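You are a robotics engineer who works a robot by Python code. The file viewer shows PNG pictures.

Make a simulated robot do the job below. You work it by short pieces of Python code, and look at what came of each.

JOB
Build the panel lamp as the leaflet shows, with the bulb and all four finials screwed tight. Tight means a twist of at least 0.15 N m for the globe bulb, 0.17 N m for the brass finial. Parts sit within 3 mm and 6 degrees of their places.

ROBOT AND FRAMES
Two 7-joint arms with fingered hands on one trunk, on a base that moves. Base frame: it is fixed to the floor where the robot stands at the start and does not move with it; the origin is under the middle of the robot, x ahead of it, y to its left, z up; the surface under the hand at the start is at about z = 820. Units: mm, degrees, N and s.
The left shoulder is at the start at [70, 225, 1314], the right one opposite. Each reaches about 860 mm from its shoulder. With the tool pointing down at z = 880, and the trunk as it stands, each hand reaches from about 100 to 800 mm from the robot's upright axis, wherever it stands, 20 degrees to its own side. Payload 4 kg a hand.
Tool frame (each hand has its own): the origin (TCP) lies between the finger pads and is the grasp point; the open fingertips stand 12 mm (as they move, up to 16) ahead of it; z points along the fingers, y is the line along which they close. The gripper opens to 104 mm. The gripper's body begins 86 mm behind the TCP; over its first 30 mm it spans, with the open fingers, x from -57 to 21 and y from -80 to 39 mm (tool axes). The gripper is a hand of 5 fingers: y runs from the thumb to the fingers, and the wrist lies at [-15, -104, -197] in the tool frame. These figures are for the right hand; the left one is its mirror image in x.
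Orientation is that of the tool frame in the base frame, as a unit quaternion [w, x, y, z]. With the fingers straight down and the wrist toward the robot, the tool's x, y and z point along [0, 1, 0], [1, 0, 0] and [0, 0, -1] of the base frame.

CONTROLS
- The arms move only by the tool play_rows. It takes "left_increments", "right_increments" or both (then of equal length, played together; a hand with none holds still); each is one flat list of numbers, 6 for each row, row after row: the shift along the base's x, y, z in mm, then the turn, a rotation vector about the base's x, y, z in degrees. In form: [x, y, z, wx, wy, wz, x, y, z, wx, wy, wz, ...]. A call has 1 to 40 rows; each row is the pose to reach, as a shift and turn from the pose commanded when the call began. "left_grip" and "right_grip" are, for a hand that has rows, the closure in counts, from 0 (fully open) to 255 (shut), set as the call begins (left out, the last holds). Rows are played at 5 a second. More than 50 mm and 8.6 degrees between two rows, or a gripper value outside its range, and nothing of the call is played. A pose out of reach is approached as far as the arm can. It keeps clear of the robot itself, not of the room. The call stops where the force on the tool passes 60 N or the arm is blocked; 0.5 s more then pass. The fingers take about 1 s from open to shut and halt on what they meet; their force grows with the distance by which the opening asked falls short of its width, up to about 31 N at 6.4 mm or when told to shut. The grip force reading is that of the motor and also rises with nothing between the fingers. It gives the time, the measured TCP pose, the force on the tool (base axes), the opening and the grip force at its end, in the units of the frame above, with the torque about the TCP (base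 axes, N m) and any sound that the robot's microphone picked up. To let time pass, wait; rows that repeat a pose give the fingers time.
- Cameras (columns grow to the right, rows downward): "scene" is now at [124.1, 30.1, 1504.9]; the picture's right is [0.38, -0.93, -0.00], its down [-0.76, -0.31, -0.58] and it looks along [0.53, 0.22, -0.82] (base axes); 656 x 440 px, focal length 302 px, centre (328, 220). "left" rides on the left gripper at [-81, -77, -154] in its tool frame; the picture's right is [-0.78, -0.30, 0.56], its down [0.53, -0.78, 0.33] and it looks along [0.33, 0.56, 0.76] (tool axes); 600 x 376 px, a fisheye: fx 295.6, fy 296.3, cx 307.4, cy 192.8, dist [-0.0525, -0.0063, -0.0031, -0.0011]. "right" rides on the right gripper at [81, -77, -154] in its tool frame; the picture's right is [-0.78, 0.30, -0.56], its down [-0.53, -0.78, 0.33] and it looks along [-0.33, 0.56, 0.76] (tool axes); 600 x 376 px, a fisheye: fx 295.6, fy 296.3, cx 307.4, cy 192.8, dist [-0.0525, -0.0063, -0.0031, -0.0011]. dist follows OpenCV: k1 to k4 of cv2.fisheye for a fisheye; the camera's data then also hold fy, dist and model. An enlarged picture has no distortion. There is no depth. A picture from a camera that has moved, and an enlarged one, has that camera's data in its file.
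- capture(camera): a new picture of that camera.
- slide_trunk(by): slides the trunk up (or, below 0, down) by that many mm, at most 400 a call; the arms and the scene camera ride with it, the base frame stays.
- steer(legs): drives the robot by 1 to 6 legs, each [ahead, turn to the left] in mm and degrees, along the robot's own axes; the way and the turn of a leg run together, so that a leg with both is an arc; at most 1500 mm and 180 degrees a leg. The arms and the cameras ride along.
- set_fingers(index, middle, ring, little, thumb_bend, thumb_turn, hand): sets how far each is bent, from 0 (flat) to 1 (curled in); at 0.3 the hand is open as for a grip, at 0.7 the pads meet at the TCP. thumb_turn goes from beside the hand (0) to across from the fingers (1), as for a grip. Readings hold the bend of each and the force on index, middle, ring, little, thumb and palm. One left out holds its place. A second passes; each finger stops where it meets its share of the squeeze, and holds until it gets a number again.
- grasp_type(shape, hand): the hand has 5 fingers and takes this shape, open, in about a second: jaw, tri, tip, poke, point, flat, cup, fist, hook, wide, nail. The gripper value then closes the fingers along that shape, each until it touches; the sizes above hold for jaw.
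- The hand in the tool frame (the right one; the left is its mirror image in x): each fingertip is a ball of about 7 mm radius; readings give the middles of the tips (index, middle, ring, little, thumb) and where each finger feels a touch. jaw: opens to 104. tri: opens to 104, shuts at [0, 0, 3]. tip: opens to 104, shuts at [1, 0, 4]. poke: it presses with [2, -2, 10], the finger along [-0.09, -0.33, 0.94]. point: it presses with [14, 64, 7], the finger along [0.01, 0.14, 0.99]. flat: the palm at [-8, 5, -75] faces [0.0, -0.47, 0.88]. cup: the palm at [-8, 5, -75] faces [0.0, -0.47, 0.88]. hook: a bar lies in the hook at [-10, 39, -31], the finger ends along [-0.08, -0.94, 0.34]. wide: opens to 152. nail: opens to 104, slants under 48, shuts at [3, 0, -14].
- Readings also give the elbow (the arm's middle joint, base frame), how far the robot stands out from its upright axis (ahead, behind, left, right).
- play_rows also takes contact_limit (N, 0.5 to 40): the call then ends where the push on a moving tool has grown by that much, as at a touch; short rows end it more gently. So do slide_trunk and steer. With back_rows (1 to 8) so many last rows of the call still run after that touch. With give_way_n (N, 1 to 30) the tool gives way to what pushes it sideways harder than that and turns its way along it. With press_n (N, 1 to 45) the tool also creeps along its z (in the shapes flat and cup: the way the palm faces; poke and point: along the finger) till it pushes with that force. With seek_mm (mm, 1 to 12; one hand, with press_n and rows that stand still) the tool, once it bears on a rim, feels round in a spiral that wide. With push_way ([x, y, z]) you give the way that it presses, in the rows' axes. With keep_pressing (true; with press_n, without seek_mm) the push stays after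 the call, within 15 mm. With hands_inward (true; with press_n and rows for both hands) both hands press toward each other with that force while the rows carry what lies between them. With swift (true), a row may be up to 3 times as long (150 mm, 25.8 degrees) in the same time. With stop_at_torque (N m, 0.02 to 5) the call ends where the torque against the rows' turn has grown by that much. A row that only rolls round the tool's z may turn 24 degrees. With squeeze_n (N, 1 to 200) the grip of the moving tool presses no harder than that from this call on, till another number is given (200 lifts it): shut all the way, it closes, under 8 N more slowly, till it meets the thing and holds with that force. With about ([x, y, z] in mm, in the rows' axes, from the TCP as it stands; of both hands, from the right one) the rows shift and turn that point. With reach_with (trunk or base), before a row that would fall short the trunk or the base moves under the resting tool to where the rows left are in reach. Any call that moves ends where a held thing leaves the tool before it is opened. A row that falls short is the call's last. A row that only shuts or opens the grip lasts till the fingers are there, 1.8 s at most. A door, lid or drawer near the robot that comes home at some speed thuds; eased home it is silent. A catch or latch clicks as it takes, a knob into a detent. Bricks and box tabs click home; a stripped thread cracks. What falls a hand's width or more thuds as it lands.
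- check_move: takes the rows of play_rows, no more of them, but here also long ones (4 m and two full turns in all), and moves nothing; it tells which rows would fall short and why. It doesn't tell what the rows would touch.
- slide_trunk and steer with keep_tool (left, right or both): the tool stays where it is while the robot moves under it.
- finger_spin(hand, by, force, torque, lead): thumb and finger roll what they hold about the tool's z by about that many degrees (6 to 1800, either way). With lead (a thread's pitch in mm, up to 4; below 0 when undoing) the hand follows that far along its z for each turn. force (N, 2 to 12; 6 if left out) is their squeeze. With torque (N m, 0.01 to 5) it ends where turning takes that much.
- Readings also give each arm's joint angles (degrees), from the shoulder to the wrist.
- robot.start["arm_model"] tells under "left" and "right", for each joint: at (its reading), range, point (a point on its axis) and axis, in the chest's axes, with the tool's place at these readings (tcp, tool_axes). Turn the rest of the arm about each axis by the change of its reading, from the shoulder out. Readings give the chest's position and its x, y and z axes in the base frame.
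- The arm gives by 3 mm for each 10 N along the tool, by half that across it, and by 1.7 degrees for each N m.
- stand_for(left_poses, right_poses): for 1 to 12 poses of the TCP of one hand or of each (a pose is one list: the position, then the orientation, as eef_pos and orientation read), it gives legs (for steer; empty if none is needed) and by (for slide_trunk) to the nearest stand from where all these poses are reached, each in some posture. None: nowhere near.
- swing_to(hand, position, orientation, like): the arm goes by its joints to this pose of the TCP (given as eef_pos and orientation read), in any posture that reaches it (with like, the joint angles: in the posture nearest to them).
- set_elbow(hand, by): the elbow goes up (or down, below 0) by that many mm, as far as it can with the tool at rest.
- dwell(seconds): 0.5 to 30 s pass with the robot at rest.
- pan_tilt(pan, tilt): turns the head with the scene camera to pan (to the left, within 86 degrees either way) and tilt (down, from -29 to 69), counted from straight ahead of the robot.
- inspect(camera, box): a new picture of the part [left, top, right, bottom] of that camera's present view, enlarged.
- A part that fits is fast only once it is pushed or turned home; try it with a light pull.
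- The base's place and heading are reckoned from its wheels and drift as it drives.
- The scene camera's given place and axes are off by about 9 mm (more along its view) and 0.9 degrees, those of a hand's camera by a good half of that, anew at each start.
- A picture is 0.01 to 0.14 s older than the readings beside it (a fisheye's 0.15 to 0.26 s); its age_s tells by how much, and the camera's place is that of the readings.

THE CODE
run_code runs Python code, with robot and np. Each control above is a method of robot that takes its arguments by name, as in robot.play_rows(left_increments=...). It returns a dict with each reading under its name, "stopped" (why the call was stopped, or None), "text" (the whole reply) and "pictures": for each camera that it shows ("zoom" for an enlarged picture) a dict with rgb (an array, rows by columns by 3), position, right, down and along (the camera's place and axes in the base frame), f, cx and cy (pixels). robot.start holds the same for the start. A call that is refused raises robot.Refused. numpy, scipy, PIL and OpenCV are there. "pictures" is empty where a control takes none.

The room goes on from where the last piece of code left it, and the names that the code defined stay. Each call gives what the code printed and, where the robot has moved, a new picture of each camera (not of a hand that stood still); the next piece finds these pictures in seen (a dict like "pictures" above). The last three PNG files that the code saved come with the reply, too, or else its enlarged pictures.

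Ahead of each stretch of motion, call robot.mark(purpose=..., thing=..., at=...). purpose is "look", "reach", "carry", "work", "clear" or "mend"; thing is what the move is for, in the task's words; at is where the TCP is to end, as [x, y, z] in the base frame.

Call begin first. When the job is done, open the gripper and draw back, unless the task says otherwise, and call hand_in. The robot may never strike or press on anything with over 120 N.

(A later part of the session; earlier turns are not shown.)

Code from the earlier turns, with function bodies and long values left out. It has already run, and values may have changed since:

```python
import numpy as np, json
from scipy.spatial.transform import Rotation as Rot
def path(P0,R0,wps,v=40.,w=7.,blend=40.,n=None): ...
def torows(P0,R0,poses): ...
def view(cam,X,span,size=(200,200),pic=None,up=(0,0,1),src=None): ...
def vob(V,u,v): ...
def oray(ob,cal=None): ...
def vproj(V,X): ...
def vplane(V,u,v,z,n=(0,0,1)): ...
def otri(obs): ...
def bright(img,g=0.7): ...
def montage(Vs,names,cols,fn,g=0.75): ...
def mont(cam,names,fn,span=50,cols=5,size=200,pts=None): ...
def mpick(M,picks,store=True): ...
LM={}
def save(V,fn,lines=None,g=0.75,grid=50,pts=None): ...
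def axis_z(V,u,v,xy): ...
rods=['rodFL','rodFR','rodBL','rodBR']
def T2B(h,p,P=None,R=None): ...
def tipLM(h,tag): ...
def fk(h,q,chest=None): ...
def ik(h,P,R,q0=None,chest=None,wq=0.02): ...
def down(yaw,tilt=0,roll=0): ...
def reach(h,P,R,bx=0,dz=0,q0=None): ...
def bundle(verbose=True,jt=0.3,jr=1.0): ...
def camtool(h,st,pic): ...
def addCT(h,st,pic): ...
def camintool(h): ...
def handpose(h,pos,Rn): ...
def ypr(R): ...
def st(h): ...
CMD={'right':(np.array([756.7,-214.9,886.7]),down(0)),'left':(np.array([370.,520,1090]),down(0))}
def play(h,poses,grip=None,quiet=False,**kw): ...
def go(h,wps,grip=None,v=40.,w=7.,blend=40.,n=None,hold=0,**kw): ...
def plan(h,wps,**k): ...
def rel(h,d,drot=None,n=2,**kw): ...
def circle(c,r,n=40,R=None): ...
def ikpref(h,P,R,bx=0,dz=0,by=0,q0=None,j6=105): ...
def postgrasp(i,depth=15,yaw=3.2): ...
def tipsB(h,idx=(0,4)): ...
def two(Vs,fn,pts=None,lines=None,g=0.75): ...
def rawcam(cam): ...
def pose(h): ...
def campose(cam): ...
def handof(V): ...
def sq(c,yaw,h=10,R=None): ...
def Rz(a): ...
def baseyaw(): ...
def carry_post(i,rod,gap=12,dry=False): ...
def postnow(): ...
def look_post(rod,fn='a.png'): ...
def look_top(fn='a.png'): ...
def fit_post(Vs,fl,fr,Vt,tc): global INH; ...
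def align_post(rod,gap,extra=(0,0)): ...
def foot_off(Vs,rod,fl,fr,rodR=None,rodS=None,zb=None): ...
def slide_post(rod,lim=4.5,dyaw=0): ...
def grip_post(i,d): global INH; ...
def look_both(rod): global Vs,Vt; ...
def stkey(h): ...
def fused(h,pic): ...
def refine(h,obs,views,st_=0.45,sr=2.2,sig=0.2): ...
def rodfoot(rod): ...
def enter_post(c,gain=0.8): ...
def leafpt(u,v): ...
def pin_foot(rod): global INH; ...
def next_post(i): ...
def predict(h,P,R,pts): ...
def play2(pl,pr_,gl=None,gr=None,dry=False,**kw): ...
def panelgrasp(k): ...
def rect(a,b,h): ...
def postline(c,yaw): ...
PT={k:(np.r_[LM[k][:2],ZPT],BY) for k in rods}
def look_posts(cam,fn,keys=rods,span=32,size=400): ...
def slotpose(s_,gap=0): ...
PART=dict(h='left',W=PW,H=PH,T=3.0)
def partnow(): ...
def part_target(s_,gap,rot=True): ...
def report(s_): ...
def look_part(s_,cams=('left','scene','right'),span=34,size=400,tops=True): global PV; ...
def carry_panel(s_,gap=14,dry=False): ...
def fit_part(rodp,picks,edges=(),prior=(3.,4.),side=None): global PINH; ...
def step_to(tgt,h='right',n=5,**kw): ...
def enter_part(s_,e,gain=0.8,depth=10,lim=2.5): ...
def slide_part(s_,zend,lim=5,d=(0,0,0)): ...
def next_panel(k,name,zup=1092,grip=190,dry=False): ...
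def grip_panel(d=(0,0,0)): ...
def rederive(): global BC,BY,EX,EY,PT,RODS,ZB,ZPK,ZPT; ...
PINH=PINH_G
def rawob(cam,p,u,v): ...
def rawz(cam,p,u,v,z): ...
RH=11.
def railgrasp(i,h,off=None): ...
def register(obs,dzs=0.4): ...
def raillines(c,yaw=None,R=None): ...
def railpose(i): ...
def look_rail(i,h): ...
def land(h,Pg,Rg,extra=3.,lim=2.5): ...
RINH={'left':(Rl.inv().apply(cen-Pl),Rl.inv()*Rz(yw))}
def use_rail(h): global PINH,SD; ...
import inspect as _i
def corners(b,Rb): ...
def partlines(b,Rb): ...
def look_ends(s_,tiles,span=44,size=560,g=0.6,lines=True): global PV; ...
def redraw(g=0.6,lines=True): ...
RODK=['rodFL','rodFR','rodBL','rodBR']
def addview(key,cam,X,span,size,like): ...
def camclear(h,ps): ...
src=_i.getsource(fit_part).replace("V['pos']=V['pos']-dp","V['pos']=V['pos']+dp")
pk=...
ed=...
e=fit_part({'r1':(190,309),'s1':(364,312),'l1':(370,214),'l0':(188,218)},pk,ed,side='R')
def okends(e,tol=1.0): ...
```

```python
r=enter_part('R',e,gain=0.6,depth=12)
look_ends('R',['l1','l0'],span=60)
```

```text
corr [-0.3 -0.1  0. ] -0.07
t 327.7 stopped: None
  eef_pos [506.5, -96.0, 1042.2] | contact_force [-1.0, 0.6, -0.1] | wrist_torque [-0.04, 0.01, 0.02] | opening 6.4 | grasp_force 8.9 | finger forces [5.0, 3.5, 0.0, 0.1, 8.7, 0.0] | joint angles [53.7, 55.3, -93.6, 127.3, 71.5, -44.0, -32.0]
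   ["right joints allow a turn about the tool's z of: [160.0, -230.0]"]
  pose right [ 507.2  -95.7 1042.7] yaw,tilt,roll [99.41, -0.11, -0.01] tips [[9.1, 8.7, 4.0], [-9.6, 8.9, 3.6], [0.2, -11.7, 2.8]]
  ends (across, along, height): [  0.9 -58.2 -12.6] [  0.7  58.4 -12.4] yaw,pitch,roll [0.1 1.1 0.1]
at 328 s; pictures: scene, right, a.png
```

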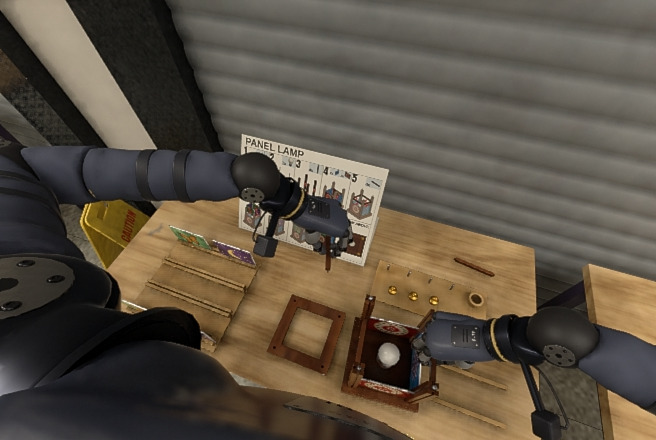

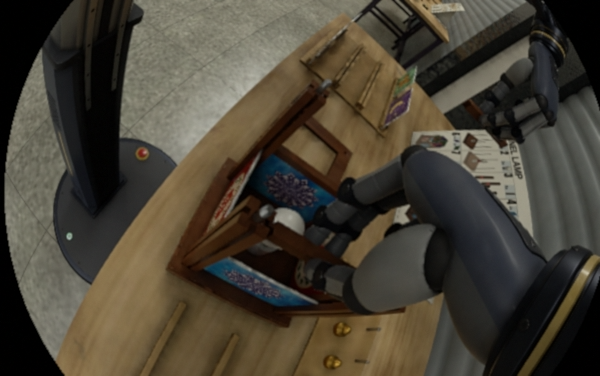

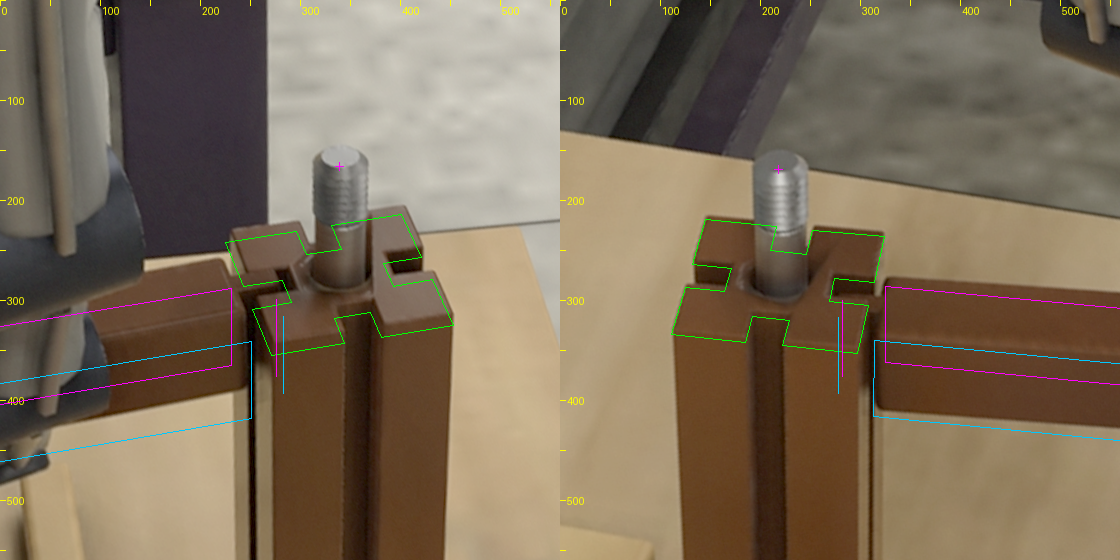

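```python
r=slide_part('R',941.2,lim=4)
```

```text
t 332.7 stopped: stopped in row 10 (right hand): the force on the tool changed by as much as was asked; the commanded pose now lies on the row's line, as far along as the tool got
  eef_pos [507.7, -95.0, 953.6] | contact_force [-0.3, -0.1, 0.9] | wrist_torque [-0.02, -0.04, 0.0] | opening 7.0 | grasp_force 8.8 | finger forces [4.9, 4.1, 0.1, 0.0, 9.1, 0.1] | joint angles [45.7, 49.8, -96.8, 113.8, 69.1, -35.7, -40.1]
   ["right joints allow a turn about the tool's z of: [180.0, -210.0]", "stopped in row 10 (right hand): the force on the tool changed by as much as was asked; the commanded pose now lies on the row's line, as far along as the tool got"]
  pose right [507.7 -95.  953.7] yaw,tilt,roll [99.43, -0.15, -0.0] tips [[9.1, 8.2, 3.1], [-9.7, 7.4, 3.4], [0.2, -11.7, 2.8]]
bottom z 942.8 wanted 941.2
  ends (across, along, height): [   1.5  -58.9 -101.6] [   1.2   57.7 -101.3] yaw,pitch,roll [0.1 1.2 0.1]
at 333 s; pictures: scene, right, a.png
```

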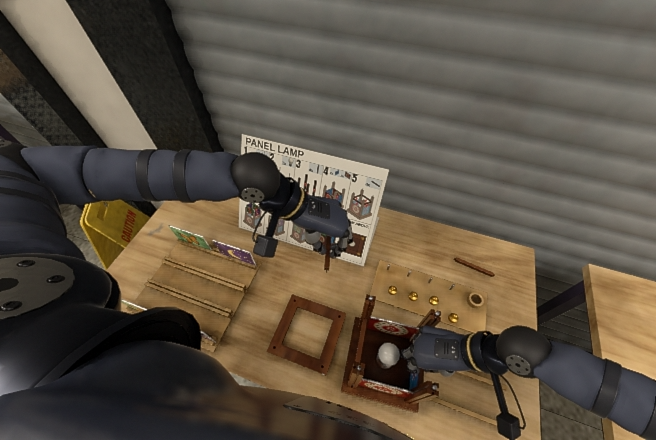

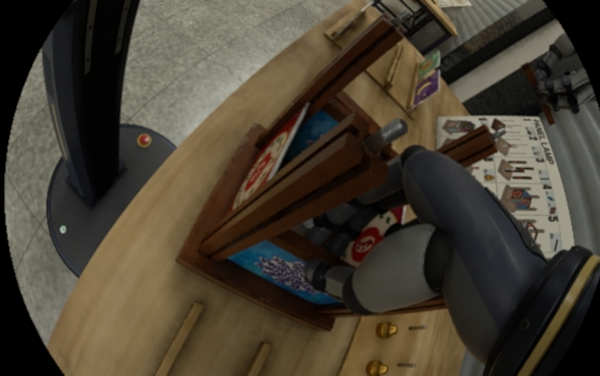

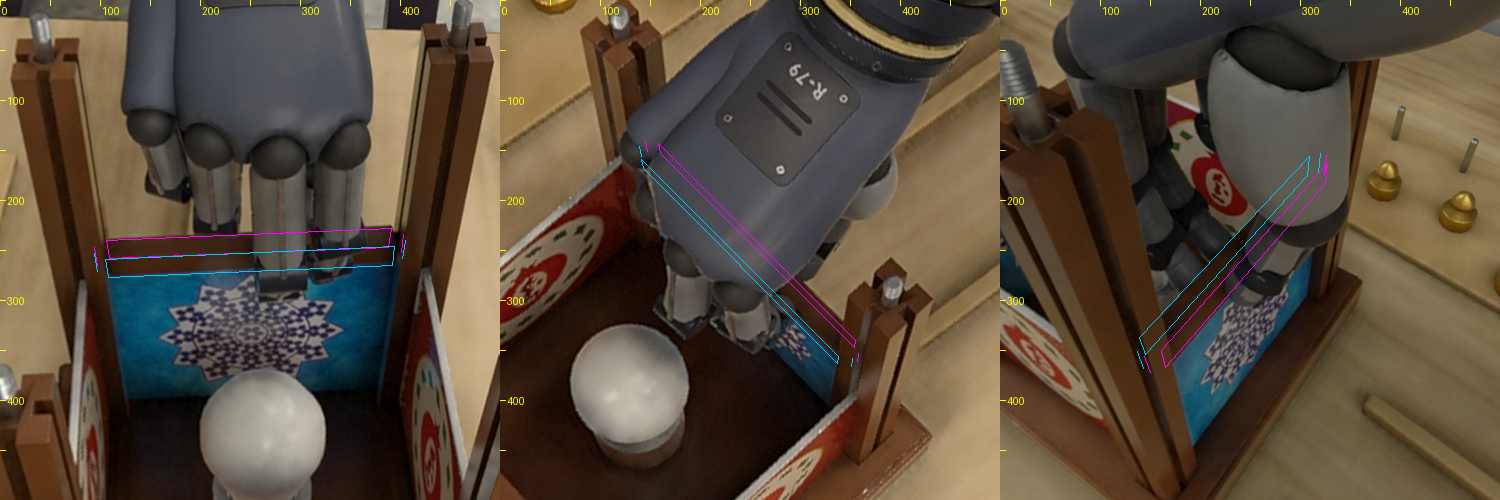

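```python
P,R=CMD['right'];Pg,Rg=railgrasp(3,'right',17);Pg[2]=833.0
y0=ypr(R)[0];y1=ypr(Rg)[0]
wp=[(np.r_[P[:2],1095],R),(np.array([590,-165,1100.]),down(y0*0.65+y1*0.35)),(np.array([790,-190,1010.]),down(8)),(Pg+[-3,0,70],Rg),(Pg+[0,0,10],Rg)]
ps=[(P,R)]*2+path(P,R,wp,v=38,w=7.8,blend=16)
c=robot.check_move(right_increments=torows(P,R,ps))['text'];print(len(ps),c,camclear('right',ps))
for p,r_ in ps: print(p.round(0),round(ypr(r_)[0]),end=' | ')
if 'every row is in reach' in c and camclear('right',ps)>50:
    robot.mark(purpose='reach',thing='rail',at=Pg.tolist())
    r=play('right',ps,grip=190);Vs=look_rail(3,'right');print(pose('right')[0]-Pg)
```

```text
24 every row is in reach
right fingertips at the last pose, as now bent (base frame): [[876.0, -177.0, 840.0], [875.0, -195.0, 840.0], [860.0, -210.0, 908.0], [859.0, -222.0, 914.0], [855.0, -185.0, 840.0]] 93.6
[508. -95. 954.] 99 | [508. -95. 954.] 99 | [508. -95. 966.] 99 | [ 508.  -95. 1001.] 99 | [ 508.  -95. 1039.] 99 | [ 508.  -95. 1077.] 99 | [ 517. -103. 1096.] 95 | [ 534. -118. 1097.] 88 | [ 552. -133. 1098.] 80 | [ 569. -148. 1099.] 72 | [ 587. -162. 1099.] 64 | [ 613. -168. 1089.] 56 | [ 642. -171. 1077.] 49 | [ 670. -175. 1064.] 41 | [ 699. -179. 1051.] 33 | [ 727. -182. 1038.] 25 | [ 755. -186. 1026.] 18 | [ 783. -189. 1012.] 10 | [ 807. -189.  986.] 5 | [ 829. -187.  955.] 1 | [ 850. -185.  924.] -2 | [ 865. -184.  890.] -5 | [ 867. -184.  856.] -5 | [ 868. -184.  843.] -5 | t 338.8 stopped: None
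  eef_pos [868.2, -184.5, 843.7] | contact_force [-0.3, 0.5, 0.2] | wrist_torque [0.0, -0.01, 0.01] | opening 26.5 | grasp_force 0.1 | finger forces [0.0, 0.1, 0.0, 0.0, 0.1, 0.0] | joint angles [43.7, 13.6, -71.1, 36.7, 19.5, -30.6, 57.8]
   ["right joints allow a turn about the tool's z of: [30.0, -10.0]"]
  pose right [ 868.2 -184.4  843.2] yaw,tilt,roll [-5.07, -0.02, -0.25] tips [[9.2, 19.3, 4.0], [-8.8, 20.1, 3.4], [-0.3, -21.3, 2.5]]
[ 0.6 -0.  10.2]
at 339 s; pictures: scene, right, a.png
```

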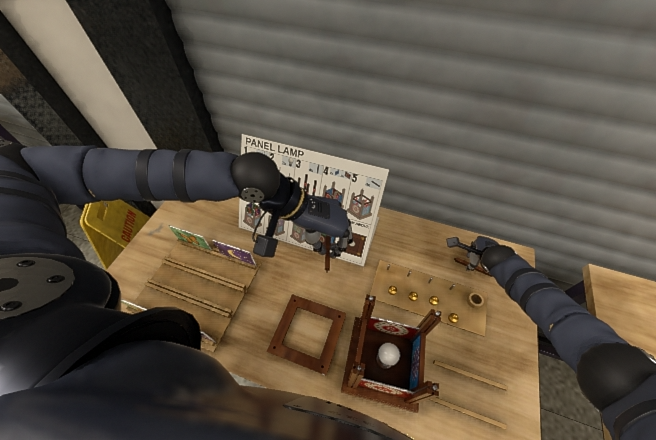

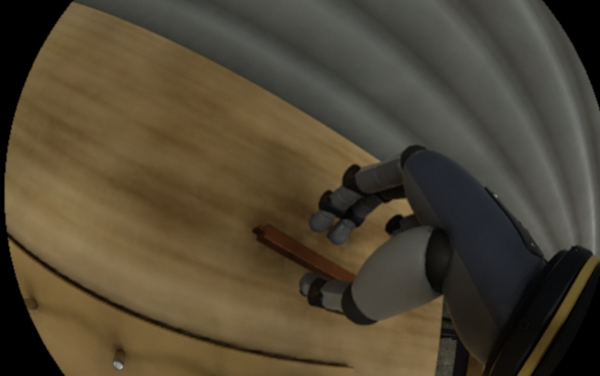

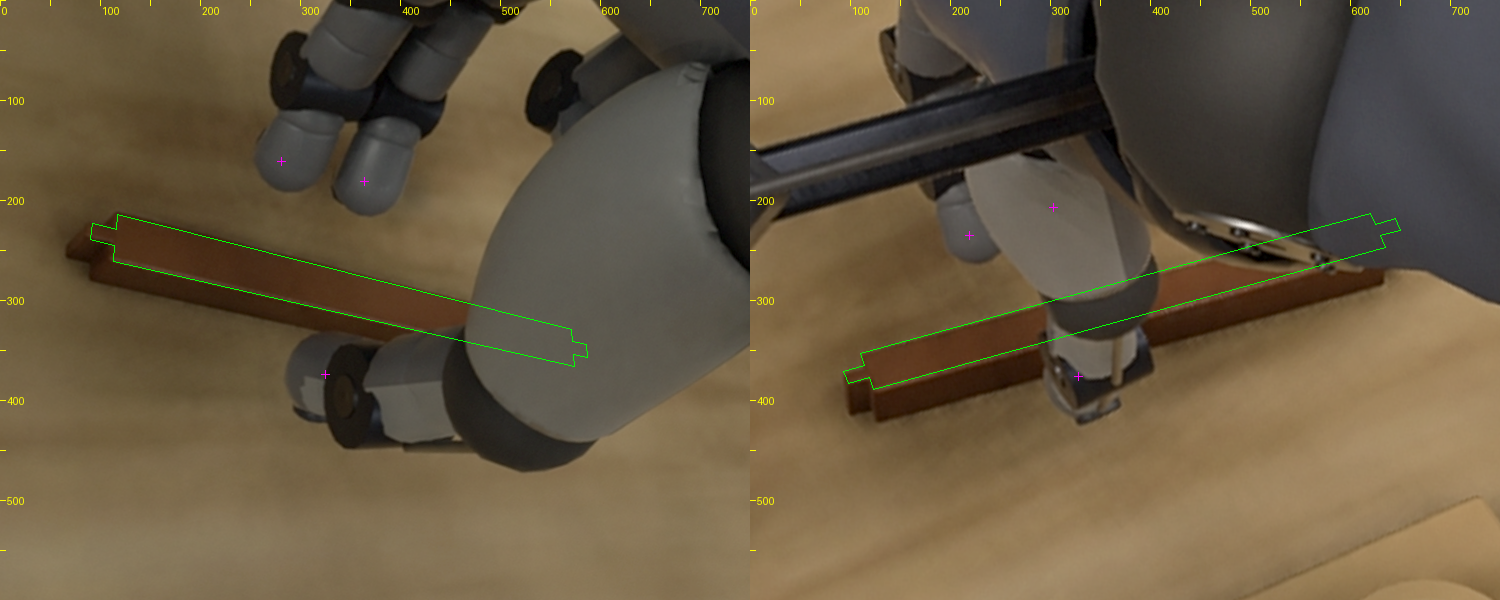

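```python
P,R=CMD['right'];d=R.apply([0,0.7,0])+[0,0,-10]
r=rel('right',d,n=3)
if not r['stopped']:
    r=rel('right',[0,0,0],n=2,hold=1,grip=255,squeeze_n=9)
print(r['right_touch'],r['right_fingertips'])
Vs=look_rail(3,'right')
```

```text
t 339.6 stopped: None
  eef_pos [869.4, -186.8, 832.4] | contact_force [0.0, 0.1, -0.2] | wrist_torque [-0.03, -0.01, -0.02] | opening 26.5 | grasp_force 0.1 | finger forces [0.0, 0.0, 0.0, 0.1, 0.0, 0.1] | joint angles [43.7, 11.3, -71.1, 31.5, 19.7, -27.6, 56.9]
   ["right joints allow a turn about the tool's z of: [30.0, -10.0]"]
  pose right [ 868.3 -185.9  832.5] yaw,tilt,roll [-5.05, 0.03, -0.31] tips [[9.2, 19.3, 4.0], [-8.8, 20.1, 3.4], [-0.3, -21.3, 2.5]]
t 341.3 stopped: None
  eef_pos [869.5, -187.1, 832.6] | contact_force [0.3, -0.5, 1.1] | wrist_torque [-0.01, -0.01, 0.04] | opening 4.7 | grasp_force 9.0 | finger forces [4.0, 5.2, 0.0, 0.0, 9.0, 0.0] | joint angles [43.7, 11.3, -71.1, 31.6, 19.7, -27.7, 56.9]
   ["right joints allow a turn about the tool's z of: [30.0, -10.0]"]
  pose right [ 868.6 -186.2  832.8] yaw,tilt,roll [-5.06, 0.12, -0.31] tips [[7.8, 11.4, 3.6], [-9.9, 9.5, 3.1], [0.7, -9.7, 2.8]]
[[9.1, 5.4, 4.3], [-8.7, 4.6, 4.3], None, None, [1.1, -5.0, 2.6]] [[7.8, 11.4, 3.6], [-9.9, 9.5, 3.1], [-25.5, -6.6, -61.1], [-35.9, -7.6, -66.7], [0.7, -9.7, 2.8]]
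at 341 s; pictures: scene, right, a.png
```

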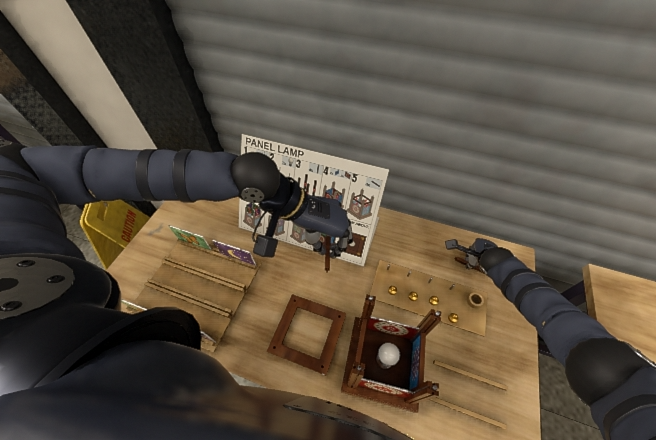

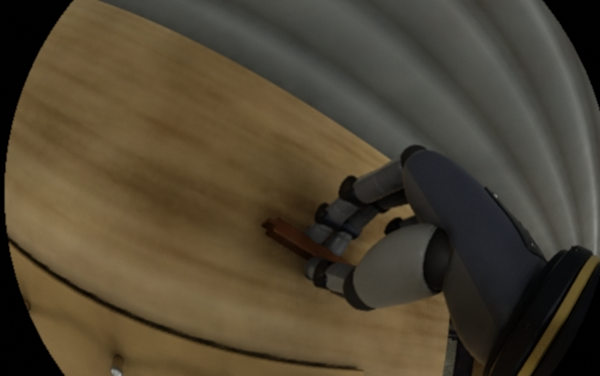

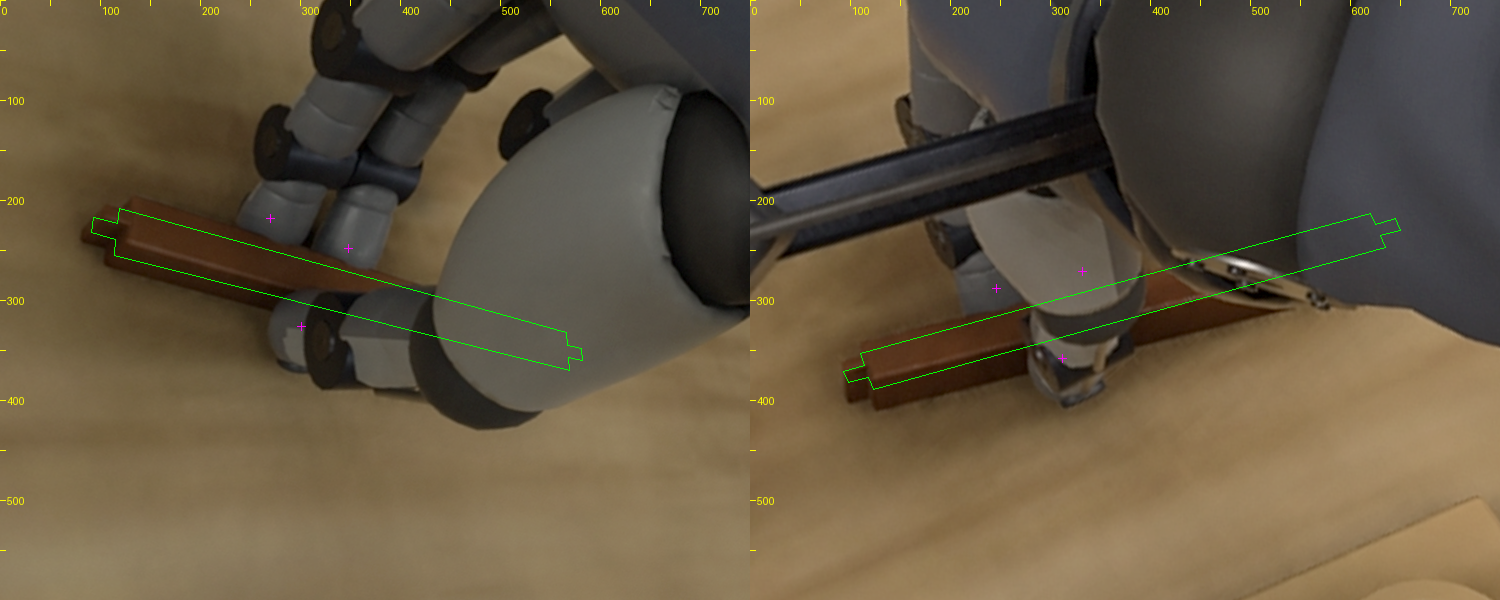

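```python
c3,yaw3=railpose(3);P,R=pose('right');b0=c3-[0,0,RH]
q=R.inv().apply(b0-P);q[1]=0.0;print(q)
RINH['right']=(q,R.inv()*Rz(yaw3));use_rail('right')
Pt,Rt=part_target('B',20);print(Pt,ypr(Rt))
P,R=CMD['right']
wp=[(P+[-3,0,45],R),(np.array([760,-130,1040.]),down(2)),(Pt+[45,-25,28],Rt),(Pt+[4,-2,18],Rt),(Pt,Rt)]
ps=path(P,R,wp,v=38,w=7.5,blend=18)
def railclear(ps):
    m=1e9
    for P,R in ps[:-2]:
        b=P+R.apply(PINH[0]);Rb=R*PINH[1]
        for k in rods:
            q=Rb.inv().apply(LM[k]-b);dd=np.hypot(q[0],max(0,abs(q[1])-58.3));m=min(m,np.hypot(dd,max(0,-q[2])))
    return round(m,1)
c=robot.check_move(right_increments=torows(P,R,ps))['text'];print(len(ps),c.split('\n')[0],camclear('right',ps),railclear(ps))
for p,r_ in ps: print(p.round(0),round(ypr(r_)[0]),end=' | ')
```

```text
[-15.2   0.   12.4]
[ 574.5   -3.5 1076.8] [9.43, -0.0, 0.0]
15 every row is in reach 154.4 36.9
[ 868. -184.  845.] -5 | [ 863. -183.  877.] -5 | [ 846. -174.  908.] -4 | [ 826. -164.  938.] -2 | [ 807. -154.  968.] -1 | [ 788. -144.  998.] 0 | [ 768. -134. 1027.] 1 | [ 744. -118. 1047.] 3 | [ 716.  -98. 1060.] 4 | [ 688.  -78. 1073.] 6 | [ 660.  -57. 1086.] 7 | [ 631.  -37. 1099.] 9 | [ 601.  -18. 1100.] 9 | [ 578.   -5. 1088.] 9 | [ 574.   -3. 1077.] 9 |
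at 341 s; pictures: scene
```

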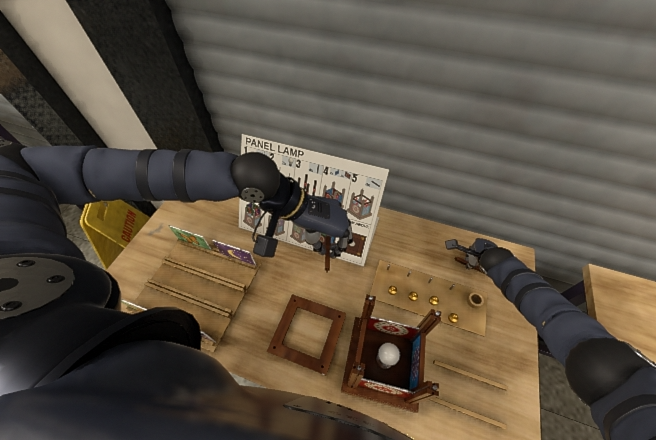

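```python
robot.mark(purpose='carry',thing='rail',at=Pt.tolist())
r=play('right',ps)
look_ends('B',['r1','s1','l1','l0','s0','r0'],span=48,size=500)
```

```text
t 344.8 stopped: None
  eef_pos [574.0, -6.7, 1077.3] | contact_force [-0.9, -0.1, -0.3] | wrist_torque [-0.01, 0.04, -0.01] | opening 3.8 | grasp_force 10.0 | finger forces [4.0, 4.6, 0.0, 0.0, 8.6, 0.0] | joint angles [38.8, 23.5, -82.7, 129.2, 5.6, -100.5, 77.4]
   ["right joints allow a turn about the tool's z of: [20.0, -270.0]"]
  pose right [ 574.6   -5.4 1077.1] yaw,tilt,roll [9.43, 0.18, -0.08] tips [[9.4, 9.9, 4.6], [-9.9, 9.5, 3.1], [0.7, -9.7, 2.8]]
  ends (across, along, height): [ -0.  -58.5  20.2] [-0.2 58.1 20.7] yaw,pitch,roll [ 0.1 -0.1  0.2]
at 345 s; pictures: scene, right, a.png
```

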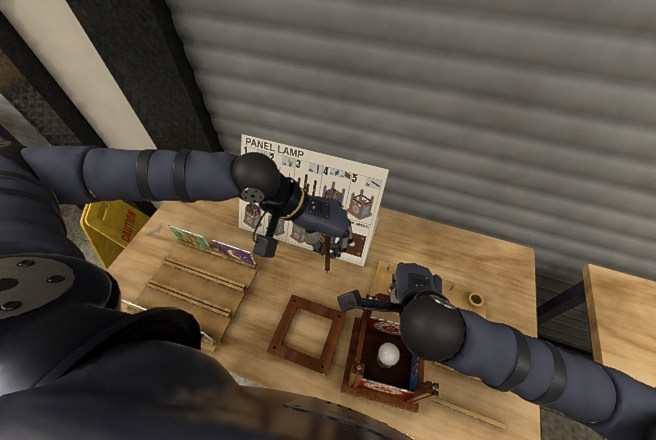

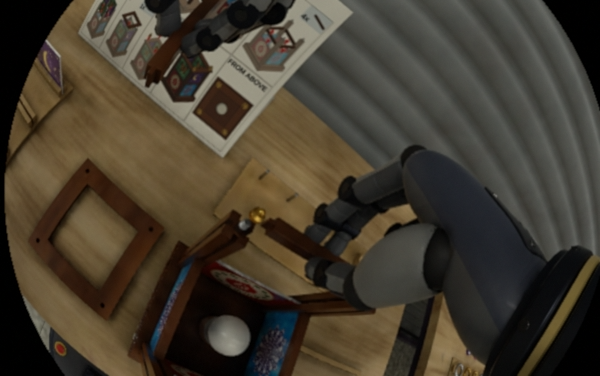

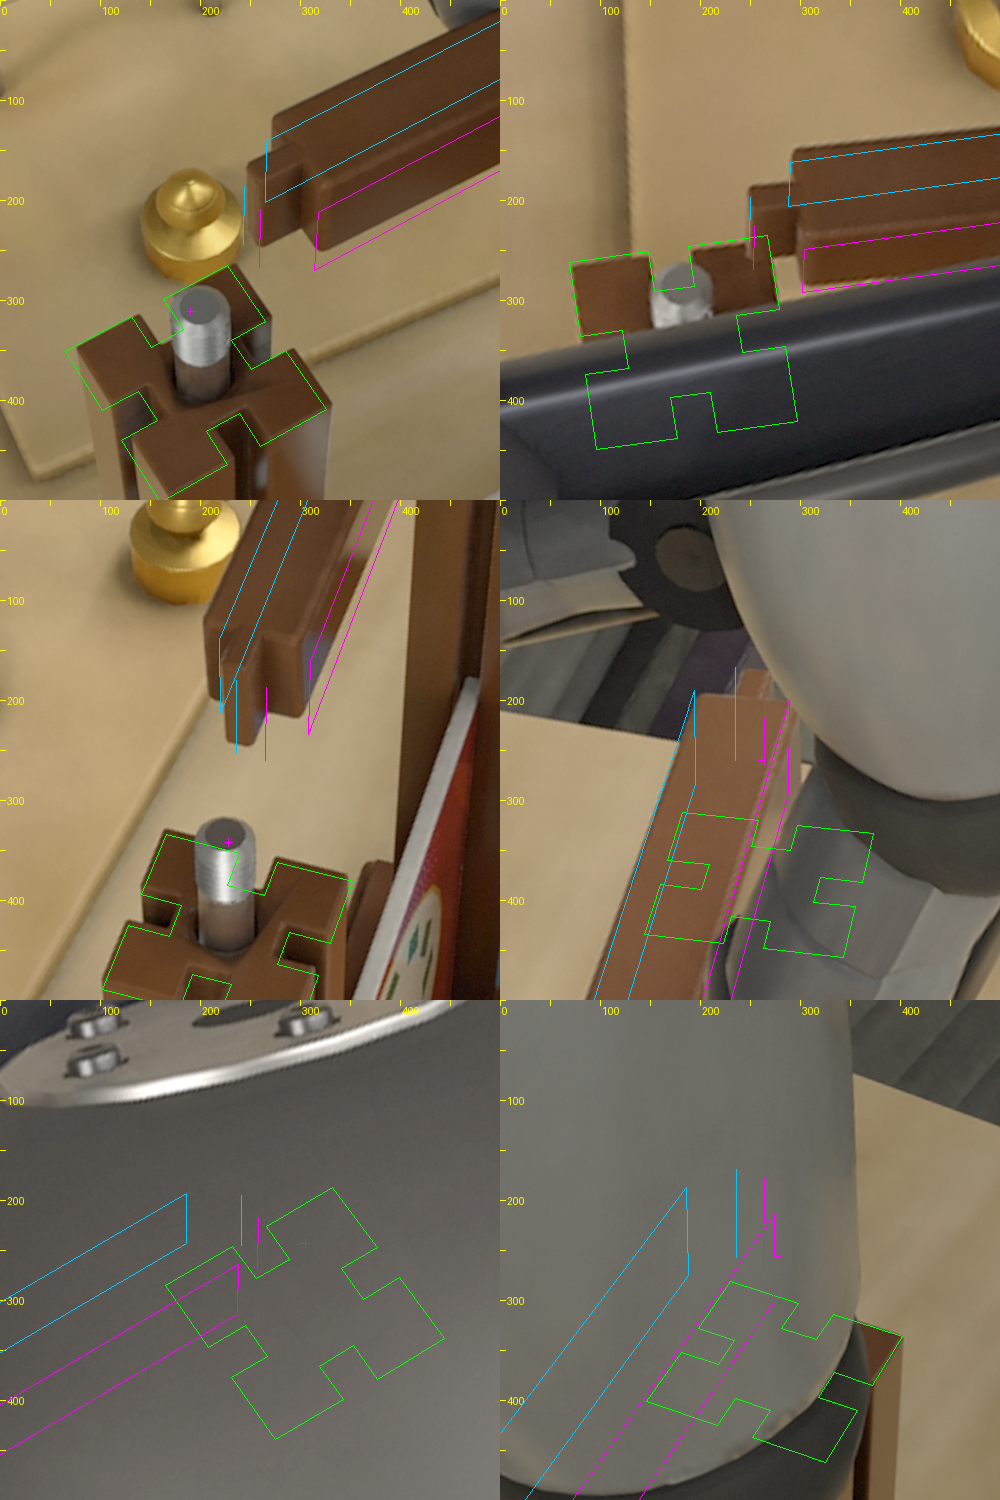

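```python
def addrod(key,cam,rod,span=30,size=400):
    V=view(cam,LM[rod]-[0,0,6],span,(size,size));V['rod']=rod;PV[key]=V;return V
for k in ('s0','r0'): PV.pop(k)
Vs=[addrod('lFR','left','rodFR'),addrod('lFL','left','rodFL'),addrod('sFL','scene','rodFL'),addrod('rFL','right','rodFL')]
two(Vs,'b.png',lines=[postline(*PT[k]) for k in rods],pts=[LM[k] for k in RODK],g=0.65)
```

```text
at 345 s; pictures: b.png
```

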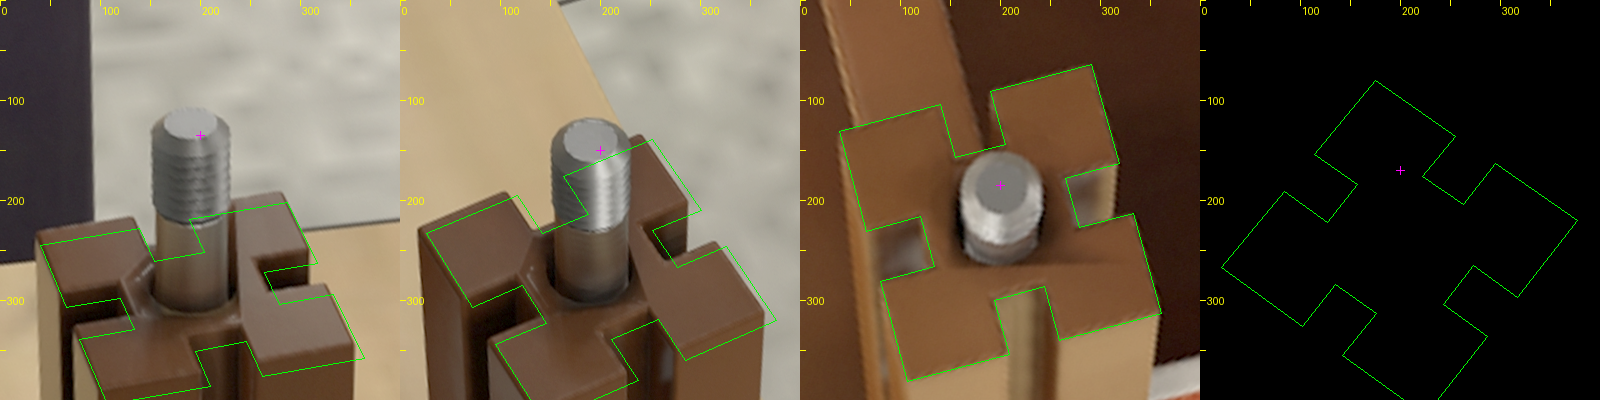

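```python
for k in ('rFL','sFL'): PV.pop(k)
pk=[('r1',273,114,(1,'B',1)),('r1',323,184,(1,'F',1)),('r1',321,253,(1,'F',0)),('r1',247,161,(1,'b',1)),
 ('s1',291,150,(1,'B',1)),('s1',303,288,(1,'F',0)),
 ('l1',205,119,(1,'B',1)),('l1',299,142,(1,'F',1)),('l1',300,218,(1,'F',0)),('l1',255,247,(1,'f',0)),
 ('l0',195,192,(0,'B',1)),('l0',298,200,(0,'F',1)),('l0',241,168,(0,'b',1)),('l0',271,170,(0,'f',1))]
ed=[('r1',495,10,(0,'B',1),(1,'B',1)),('r1',495,161,(0,'F',0),(1,'F',0)),('s1',495,128,(0,'B',1),(1,'B',1)),('l0',92,495,(0,'B',1),(1,'B',1))]
e=fit_part({'r1':(199,306),'s1':(180,278),'l1':(225,333),'lFR':(191,123),'lFL':(190,140)},pk,ed,side='B')
LCAM=(PV['l1']['pos'].copy(),PV['l1']['Rn'].copy())
for k in ('lFR','lFL'): PV.pop(k)
redraw()
```

```text
refine left [-0.5  0.4 -0.6  0.8 -0.6 -0.6] cost 1.0
refine right [-0.2  0.9 -0.2  0.   0.   0. ] cost 1.0
scene shift [-0.5 -0.1 -0.2]
moved [ 0.3 -1.2 -0.   0.6  3.1 -1.1] res [0.69, 0.56, 0.18, 0.32, 0.68, 1.05, 0.1, 0.35, 0.17, 0.49, 0.5, 0.37, 0.06, 0.08, 0.42, 0.47, 0.7, 0.21]
  ends (across, along, height): [ -1.6 -58.6  18.9] [ 0.6 57.9 21.5] yaw,pitch,roll [-1.   2.9  1.3]
at 345 s; pictures: a.png
```

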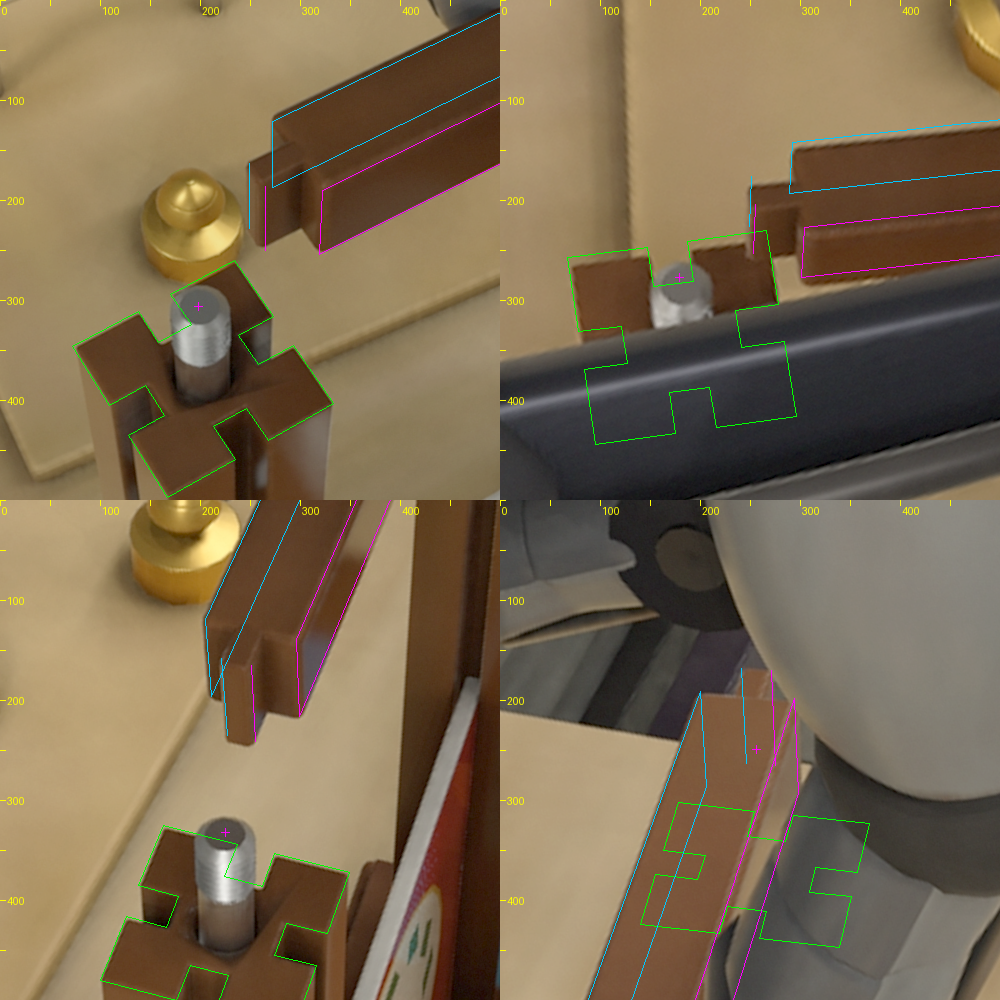

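```python
def part_target2(s_,gap,g=(1,0.5,1)):
    h=PART['h'];P,R=pose(h);b,Rb=partnow();tb,tR=slotpose(s_,gap)
    eu=(tR.inv()*Rb).as_euler('ZYX',degrees=True);tR=tR*Rot.from_euler('ZYX',eu*(1-np.array(g)),degrees=True)
    dR=tR*Rb.inv();Pn=tb+dR.apply(P-b);Pc,Rc=CMD[h];return Pc+(Pn-P),dR*Rc
r=step_to(part_target2('B',4),'right')
look_ends('B',['r1','s1','l1','l0'],span=44)
```

```text
t 346.1 stopped: None
  eef_pos [574.9, -3.2, 1059.6] | contact_force [-0.9, 0.2, 0.1] | wrist_torque [-0.01, -0.01, -0.03] | opening 3.0 | grasp_force 9.3 | finger forces [4.1, 4.3, 0.0, 0.0, 8.6, 0.0] | joint angles [37.9, 23.6, -85.2, 127.1, 2.1, -98.3, 77.1]
   ["right joints allow a turn about the tool's z of: [20.0, -230.0]"]
  pose right [ 574.    -3.3 1060.1] yaw,tilt,roll [10.52, 1.41, -1.42] tips [[8.2, 10.0, 4.6], [-9.9, 9.5, 3.1], [0.7, -9.7, 2.8]]
  ends (across, along, height): [ -0.1 -57.6   3.8] [-0.2 59.   3.8] yaw,pitch,roll [ 0.   1.7 -0. ]
at 346 s; pictures: scene, right, a.png
```

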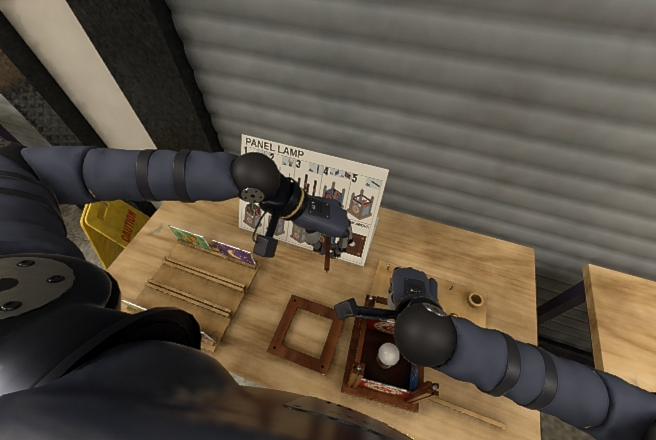

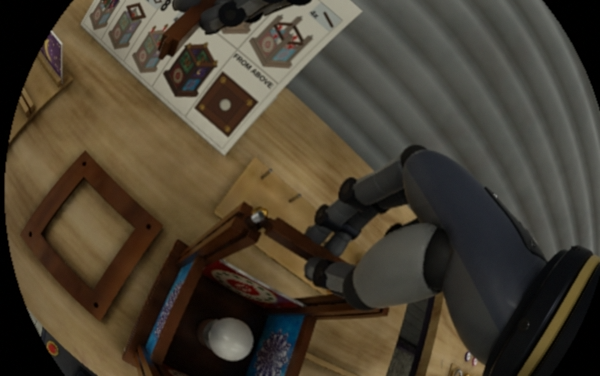

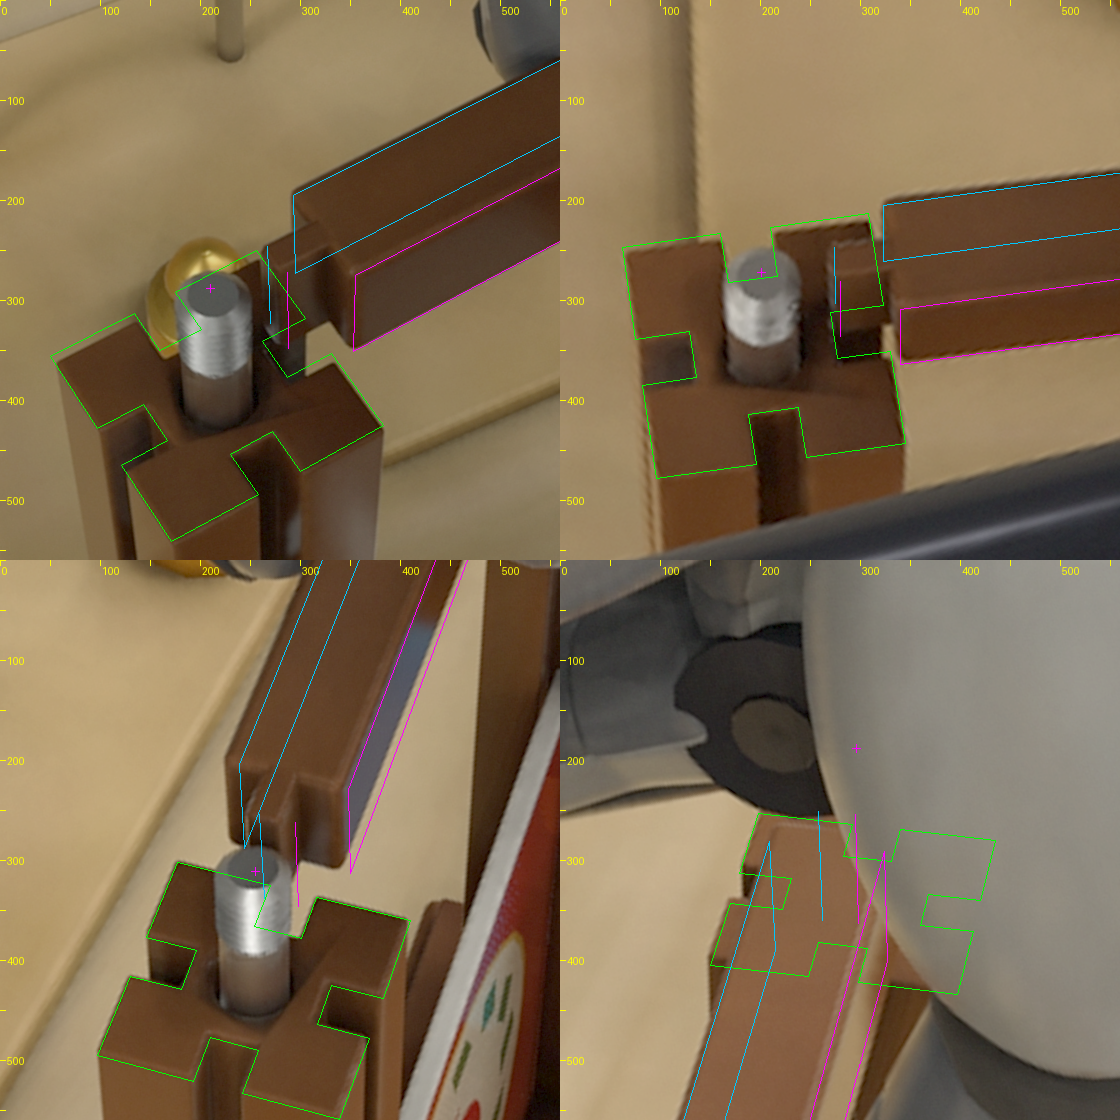

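```python
pk=[('r1',291,192,(1,'B',1)),('r1',352,276,(1,'F',1)),('r1',353,351,(1,'F',0)),('r1',262,247,(1,'b',1)),
 ('s1',322,200,(1,'B',1)),('s1',340,361,(1,'F',0)),
 ('l1',226,193,(1,'B',1)),('l1',341,219,(1,'F',1)),('l1',342,309,(1,'F',0)),
 ('l0',209,266,(0,'B',1))]
ed=[('r1',555,60,(0,'B',1),(1,'B',1)),('r1',555,245,(0,'F',0),(1,'F',0)),('s1',555,169,(0,'B',1),(1,'B',1)),('s1',555,336,(0,'F',0),(1,'F',0)),('l1',309,3,(0,'B',1),(1,'B',1)),('l1',458,3,(0,'F',0),(1,'F',0)),('l0',116,555,(0,'B',1),(1,'B',1)),('l0',280,555,(0,'F',0),(1,'F',0))]
e=fit_part({'r1':(213,293),'s1':(201,271),'l1':(252,307)},pk,ed,side='B');redraw()
```

```text
refine left [-0.3  0.1 -0.2  0.3  0.1 -0.4] cost 0.2
refine right [ 0.3  0.1  0.2  0.1  0.  -0.1] cost 0.1
scene shift [-0.1 -0.  -0. ]
moved [-0.2  0.1  0.6 -0.6  0.6 -0.3] res [0.24, 0.17, 0.04, 0.29, 0.16, 0.25, 0.54, 0.29, 0.25, 0.08, 0.12, 0.1, 0.18, 0.57, 0.16, 0.08, 0.04, 0.07]
  ends (across, along, height): [ -0.5 -57.6   5.1] [ 0.1 59.   4. ] yaw,pitch,roll [-0.3  2.4 -0.5]
at 346 s; pictures: a.png
```

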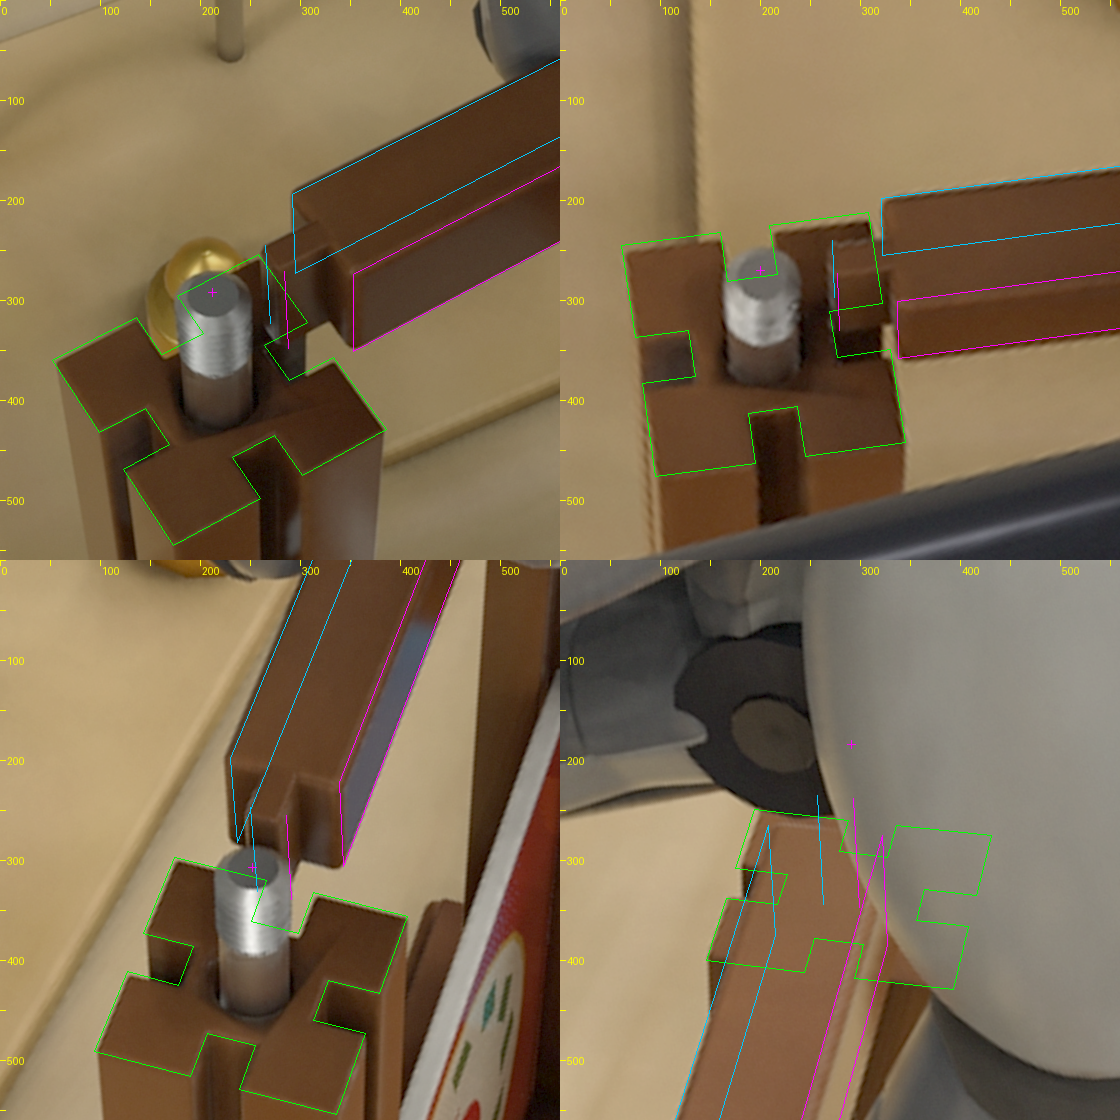

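```python
r=enter_part('B',e,gain=0.7,depth=12)
look_ends('B',['r1','s1','l1','l0'],span=60,size=450)
```

```text
corr [ 0.2 -0.5  0. ] 0.21
t 348.2 stopped: None
  eef_pos [574.7, -4.0, 1044.1] | contact_force [0.4, 0.3, -0.1] | wrist_torque [0.02, 0.01, -0.03] | opening 3.0 | grasp_force 8.8 | finger forces [4.3, 4.4, 0.1, 0.0, 8.6, 0.0] | joint angles [37.5, 24.1, -86.9, 125.2, 1.0, -95.8, 78.4]
   ["right joints allow a turn about the tool's z of: [50.0, -210.0]"]
  pose right [ 574.3   -4.3 1044.4] yaw,tilt,roll [10.41, 1.38, -1.44] tips [[8.2, 10.0, 4.6], [-9.9, 9.5, 3.1], [0.7, -9.7, 2.8]]
  ends (across, along, height): [ -0.8 -58.6 -10.7] [ -0.   58.  -11.9] yaw,pitch,roll [-0.4  2.4 -0.6]
at 348 s; pictures: scene, right, a.png
```

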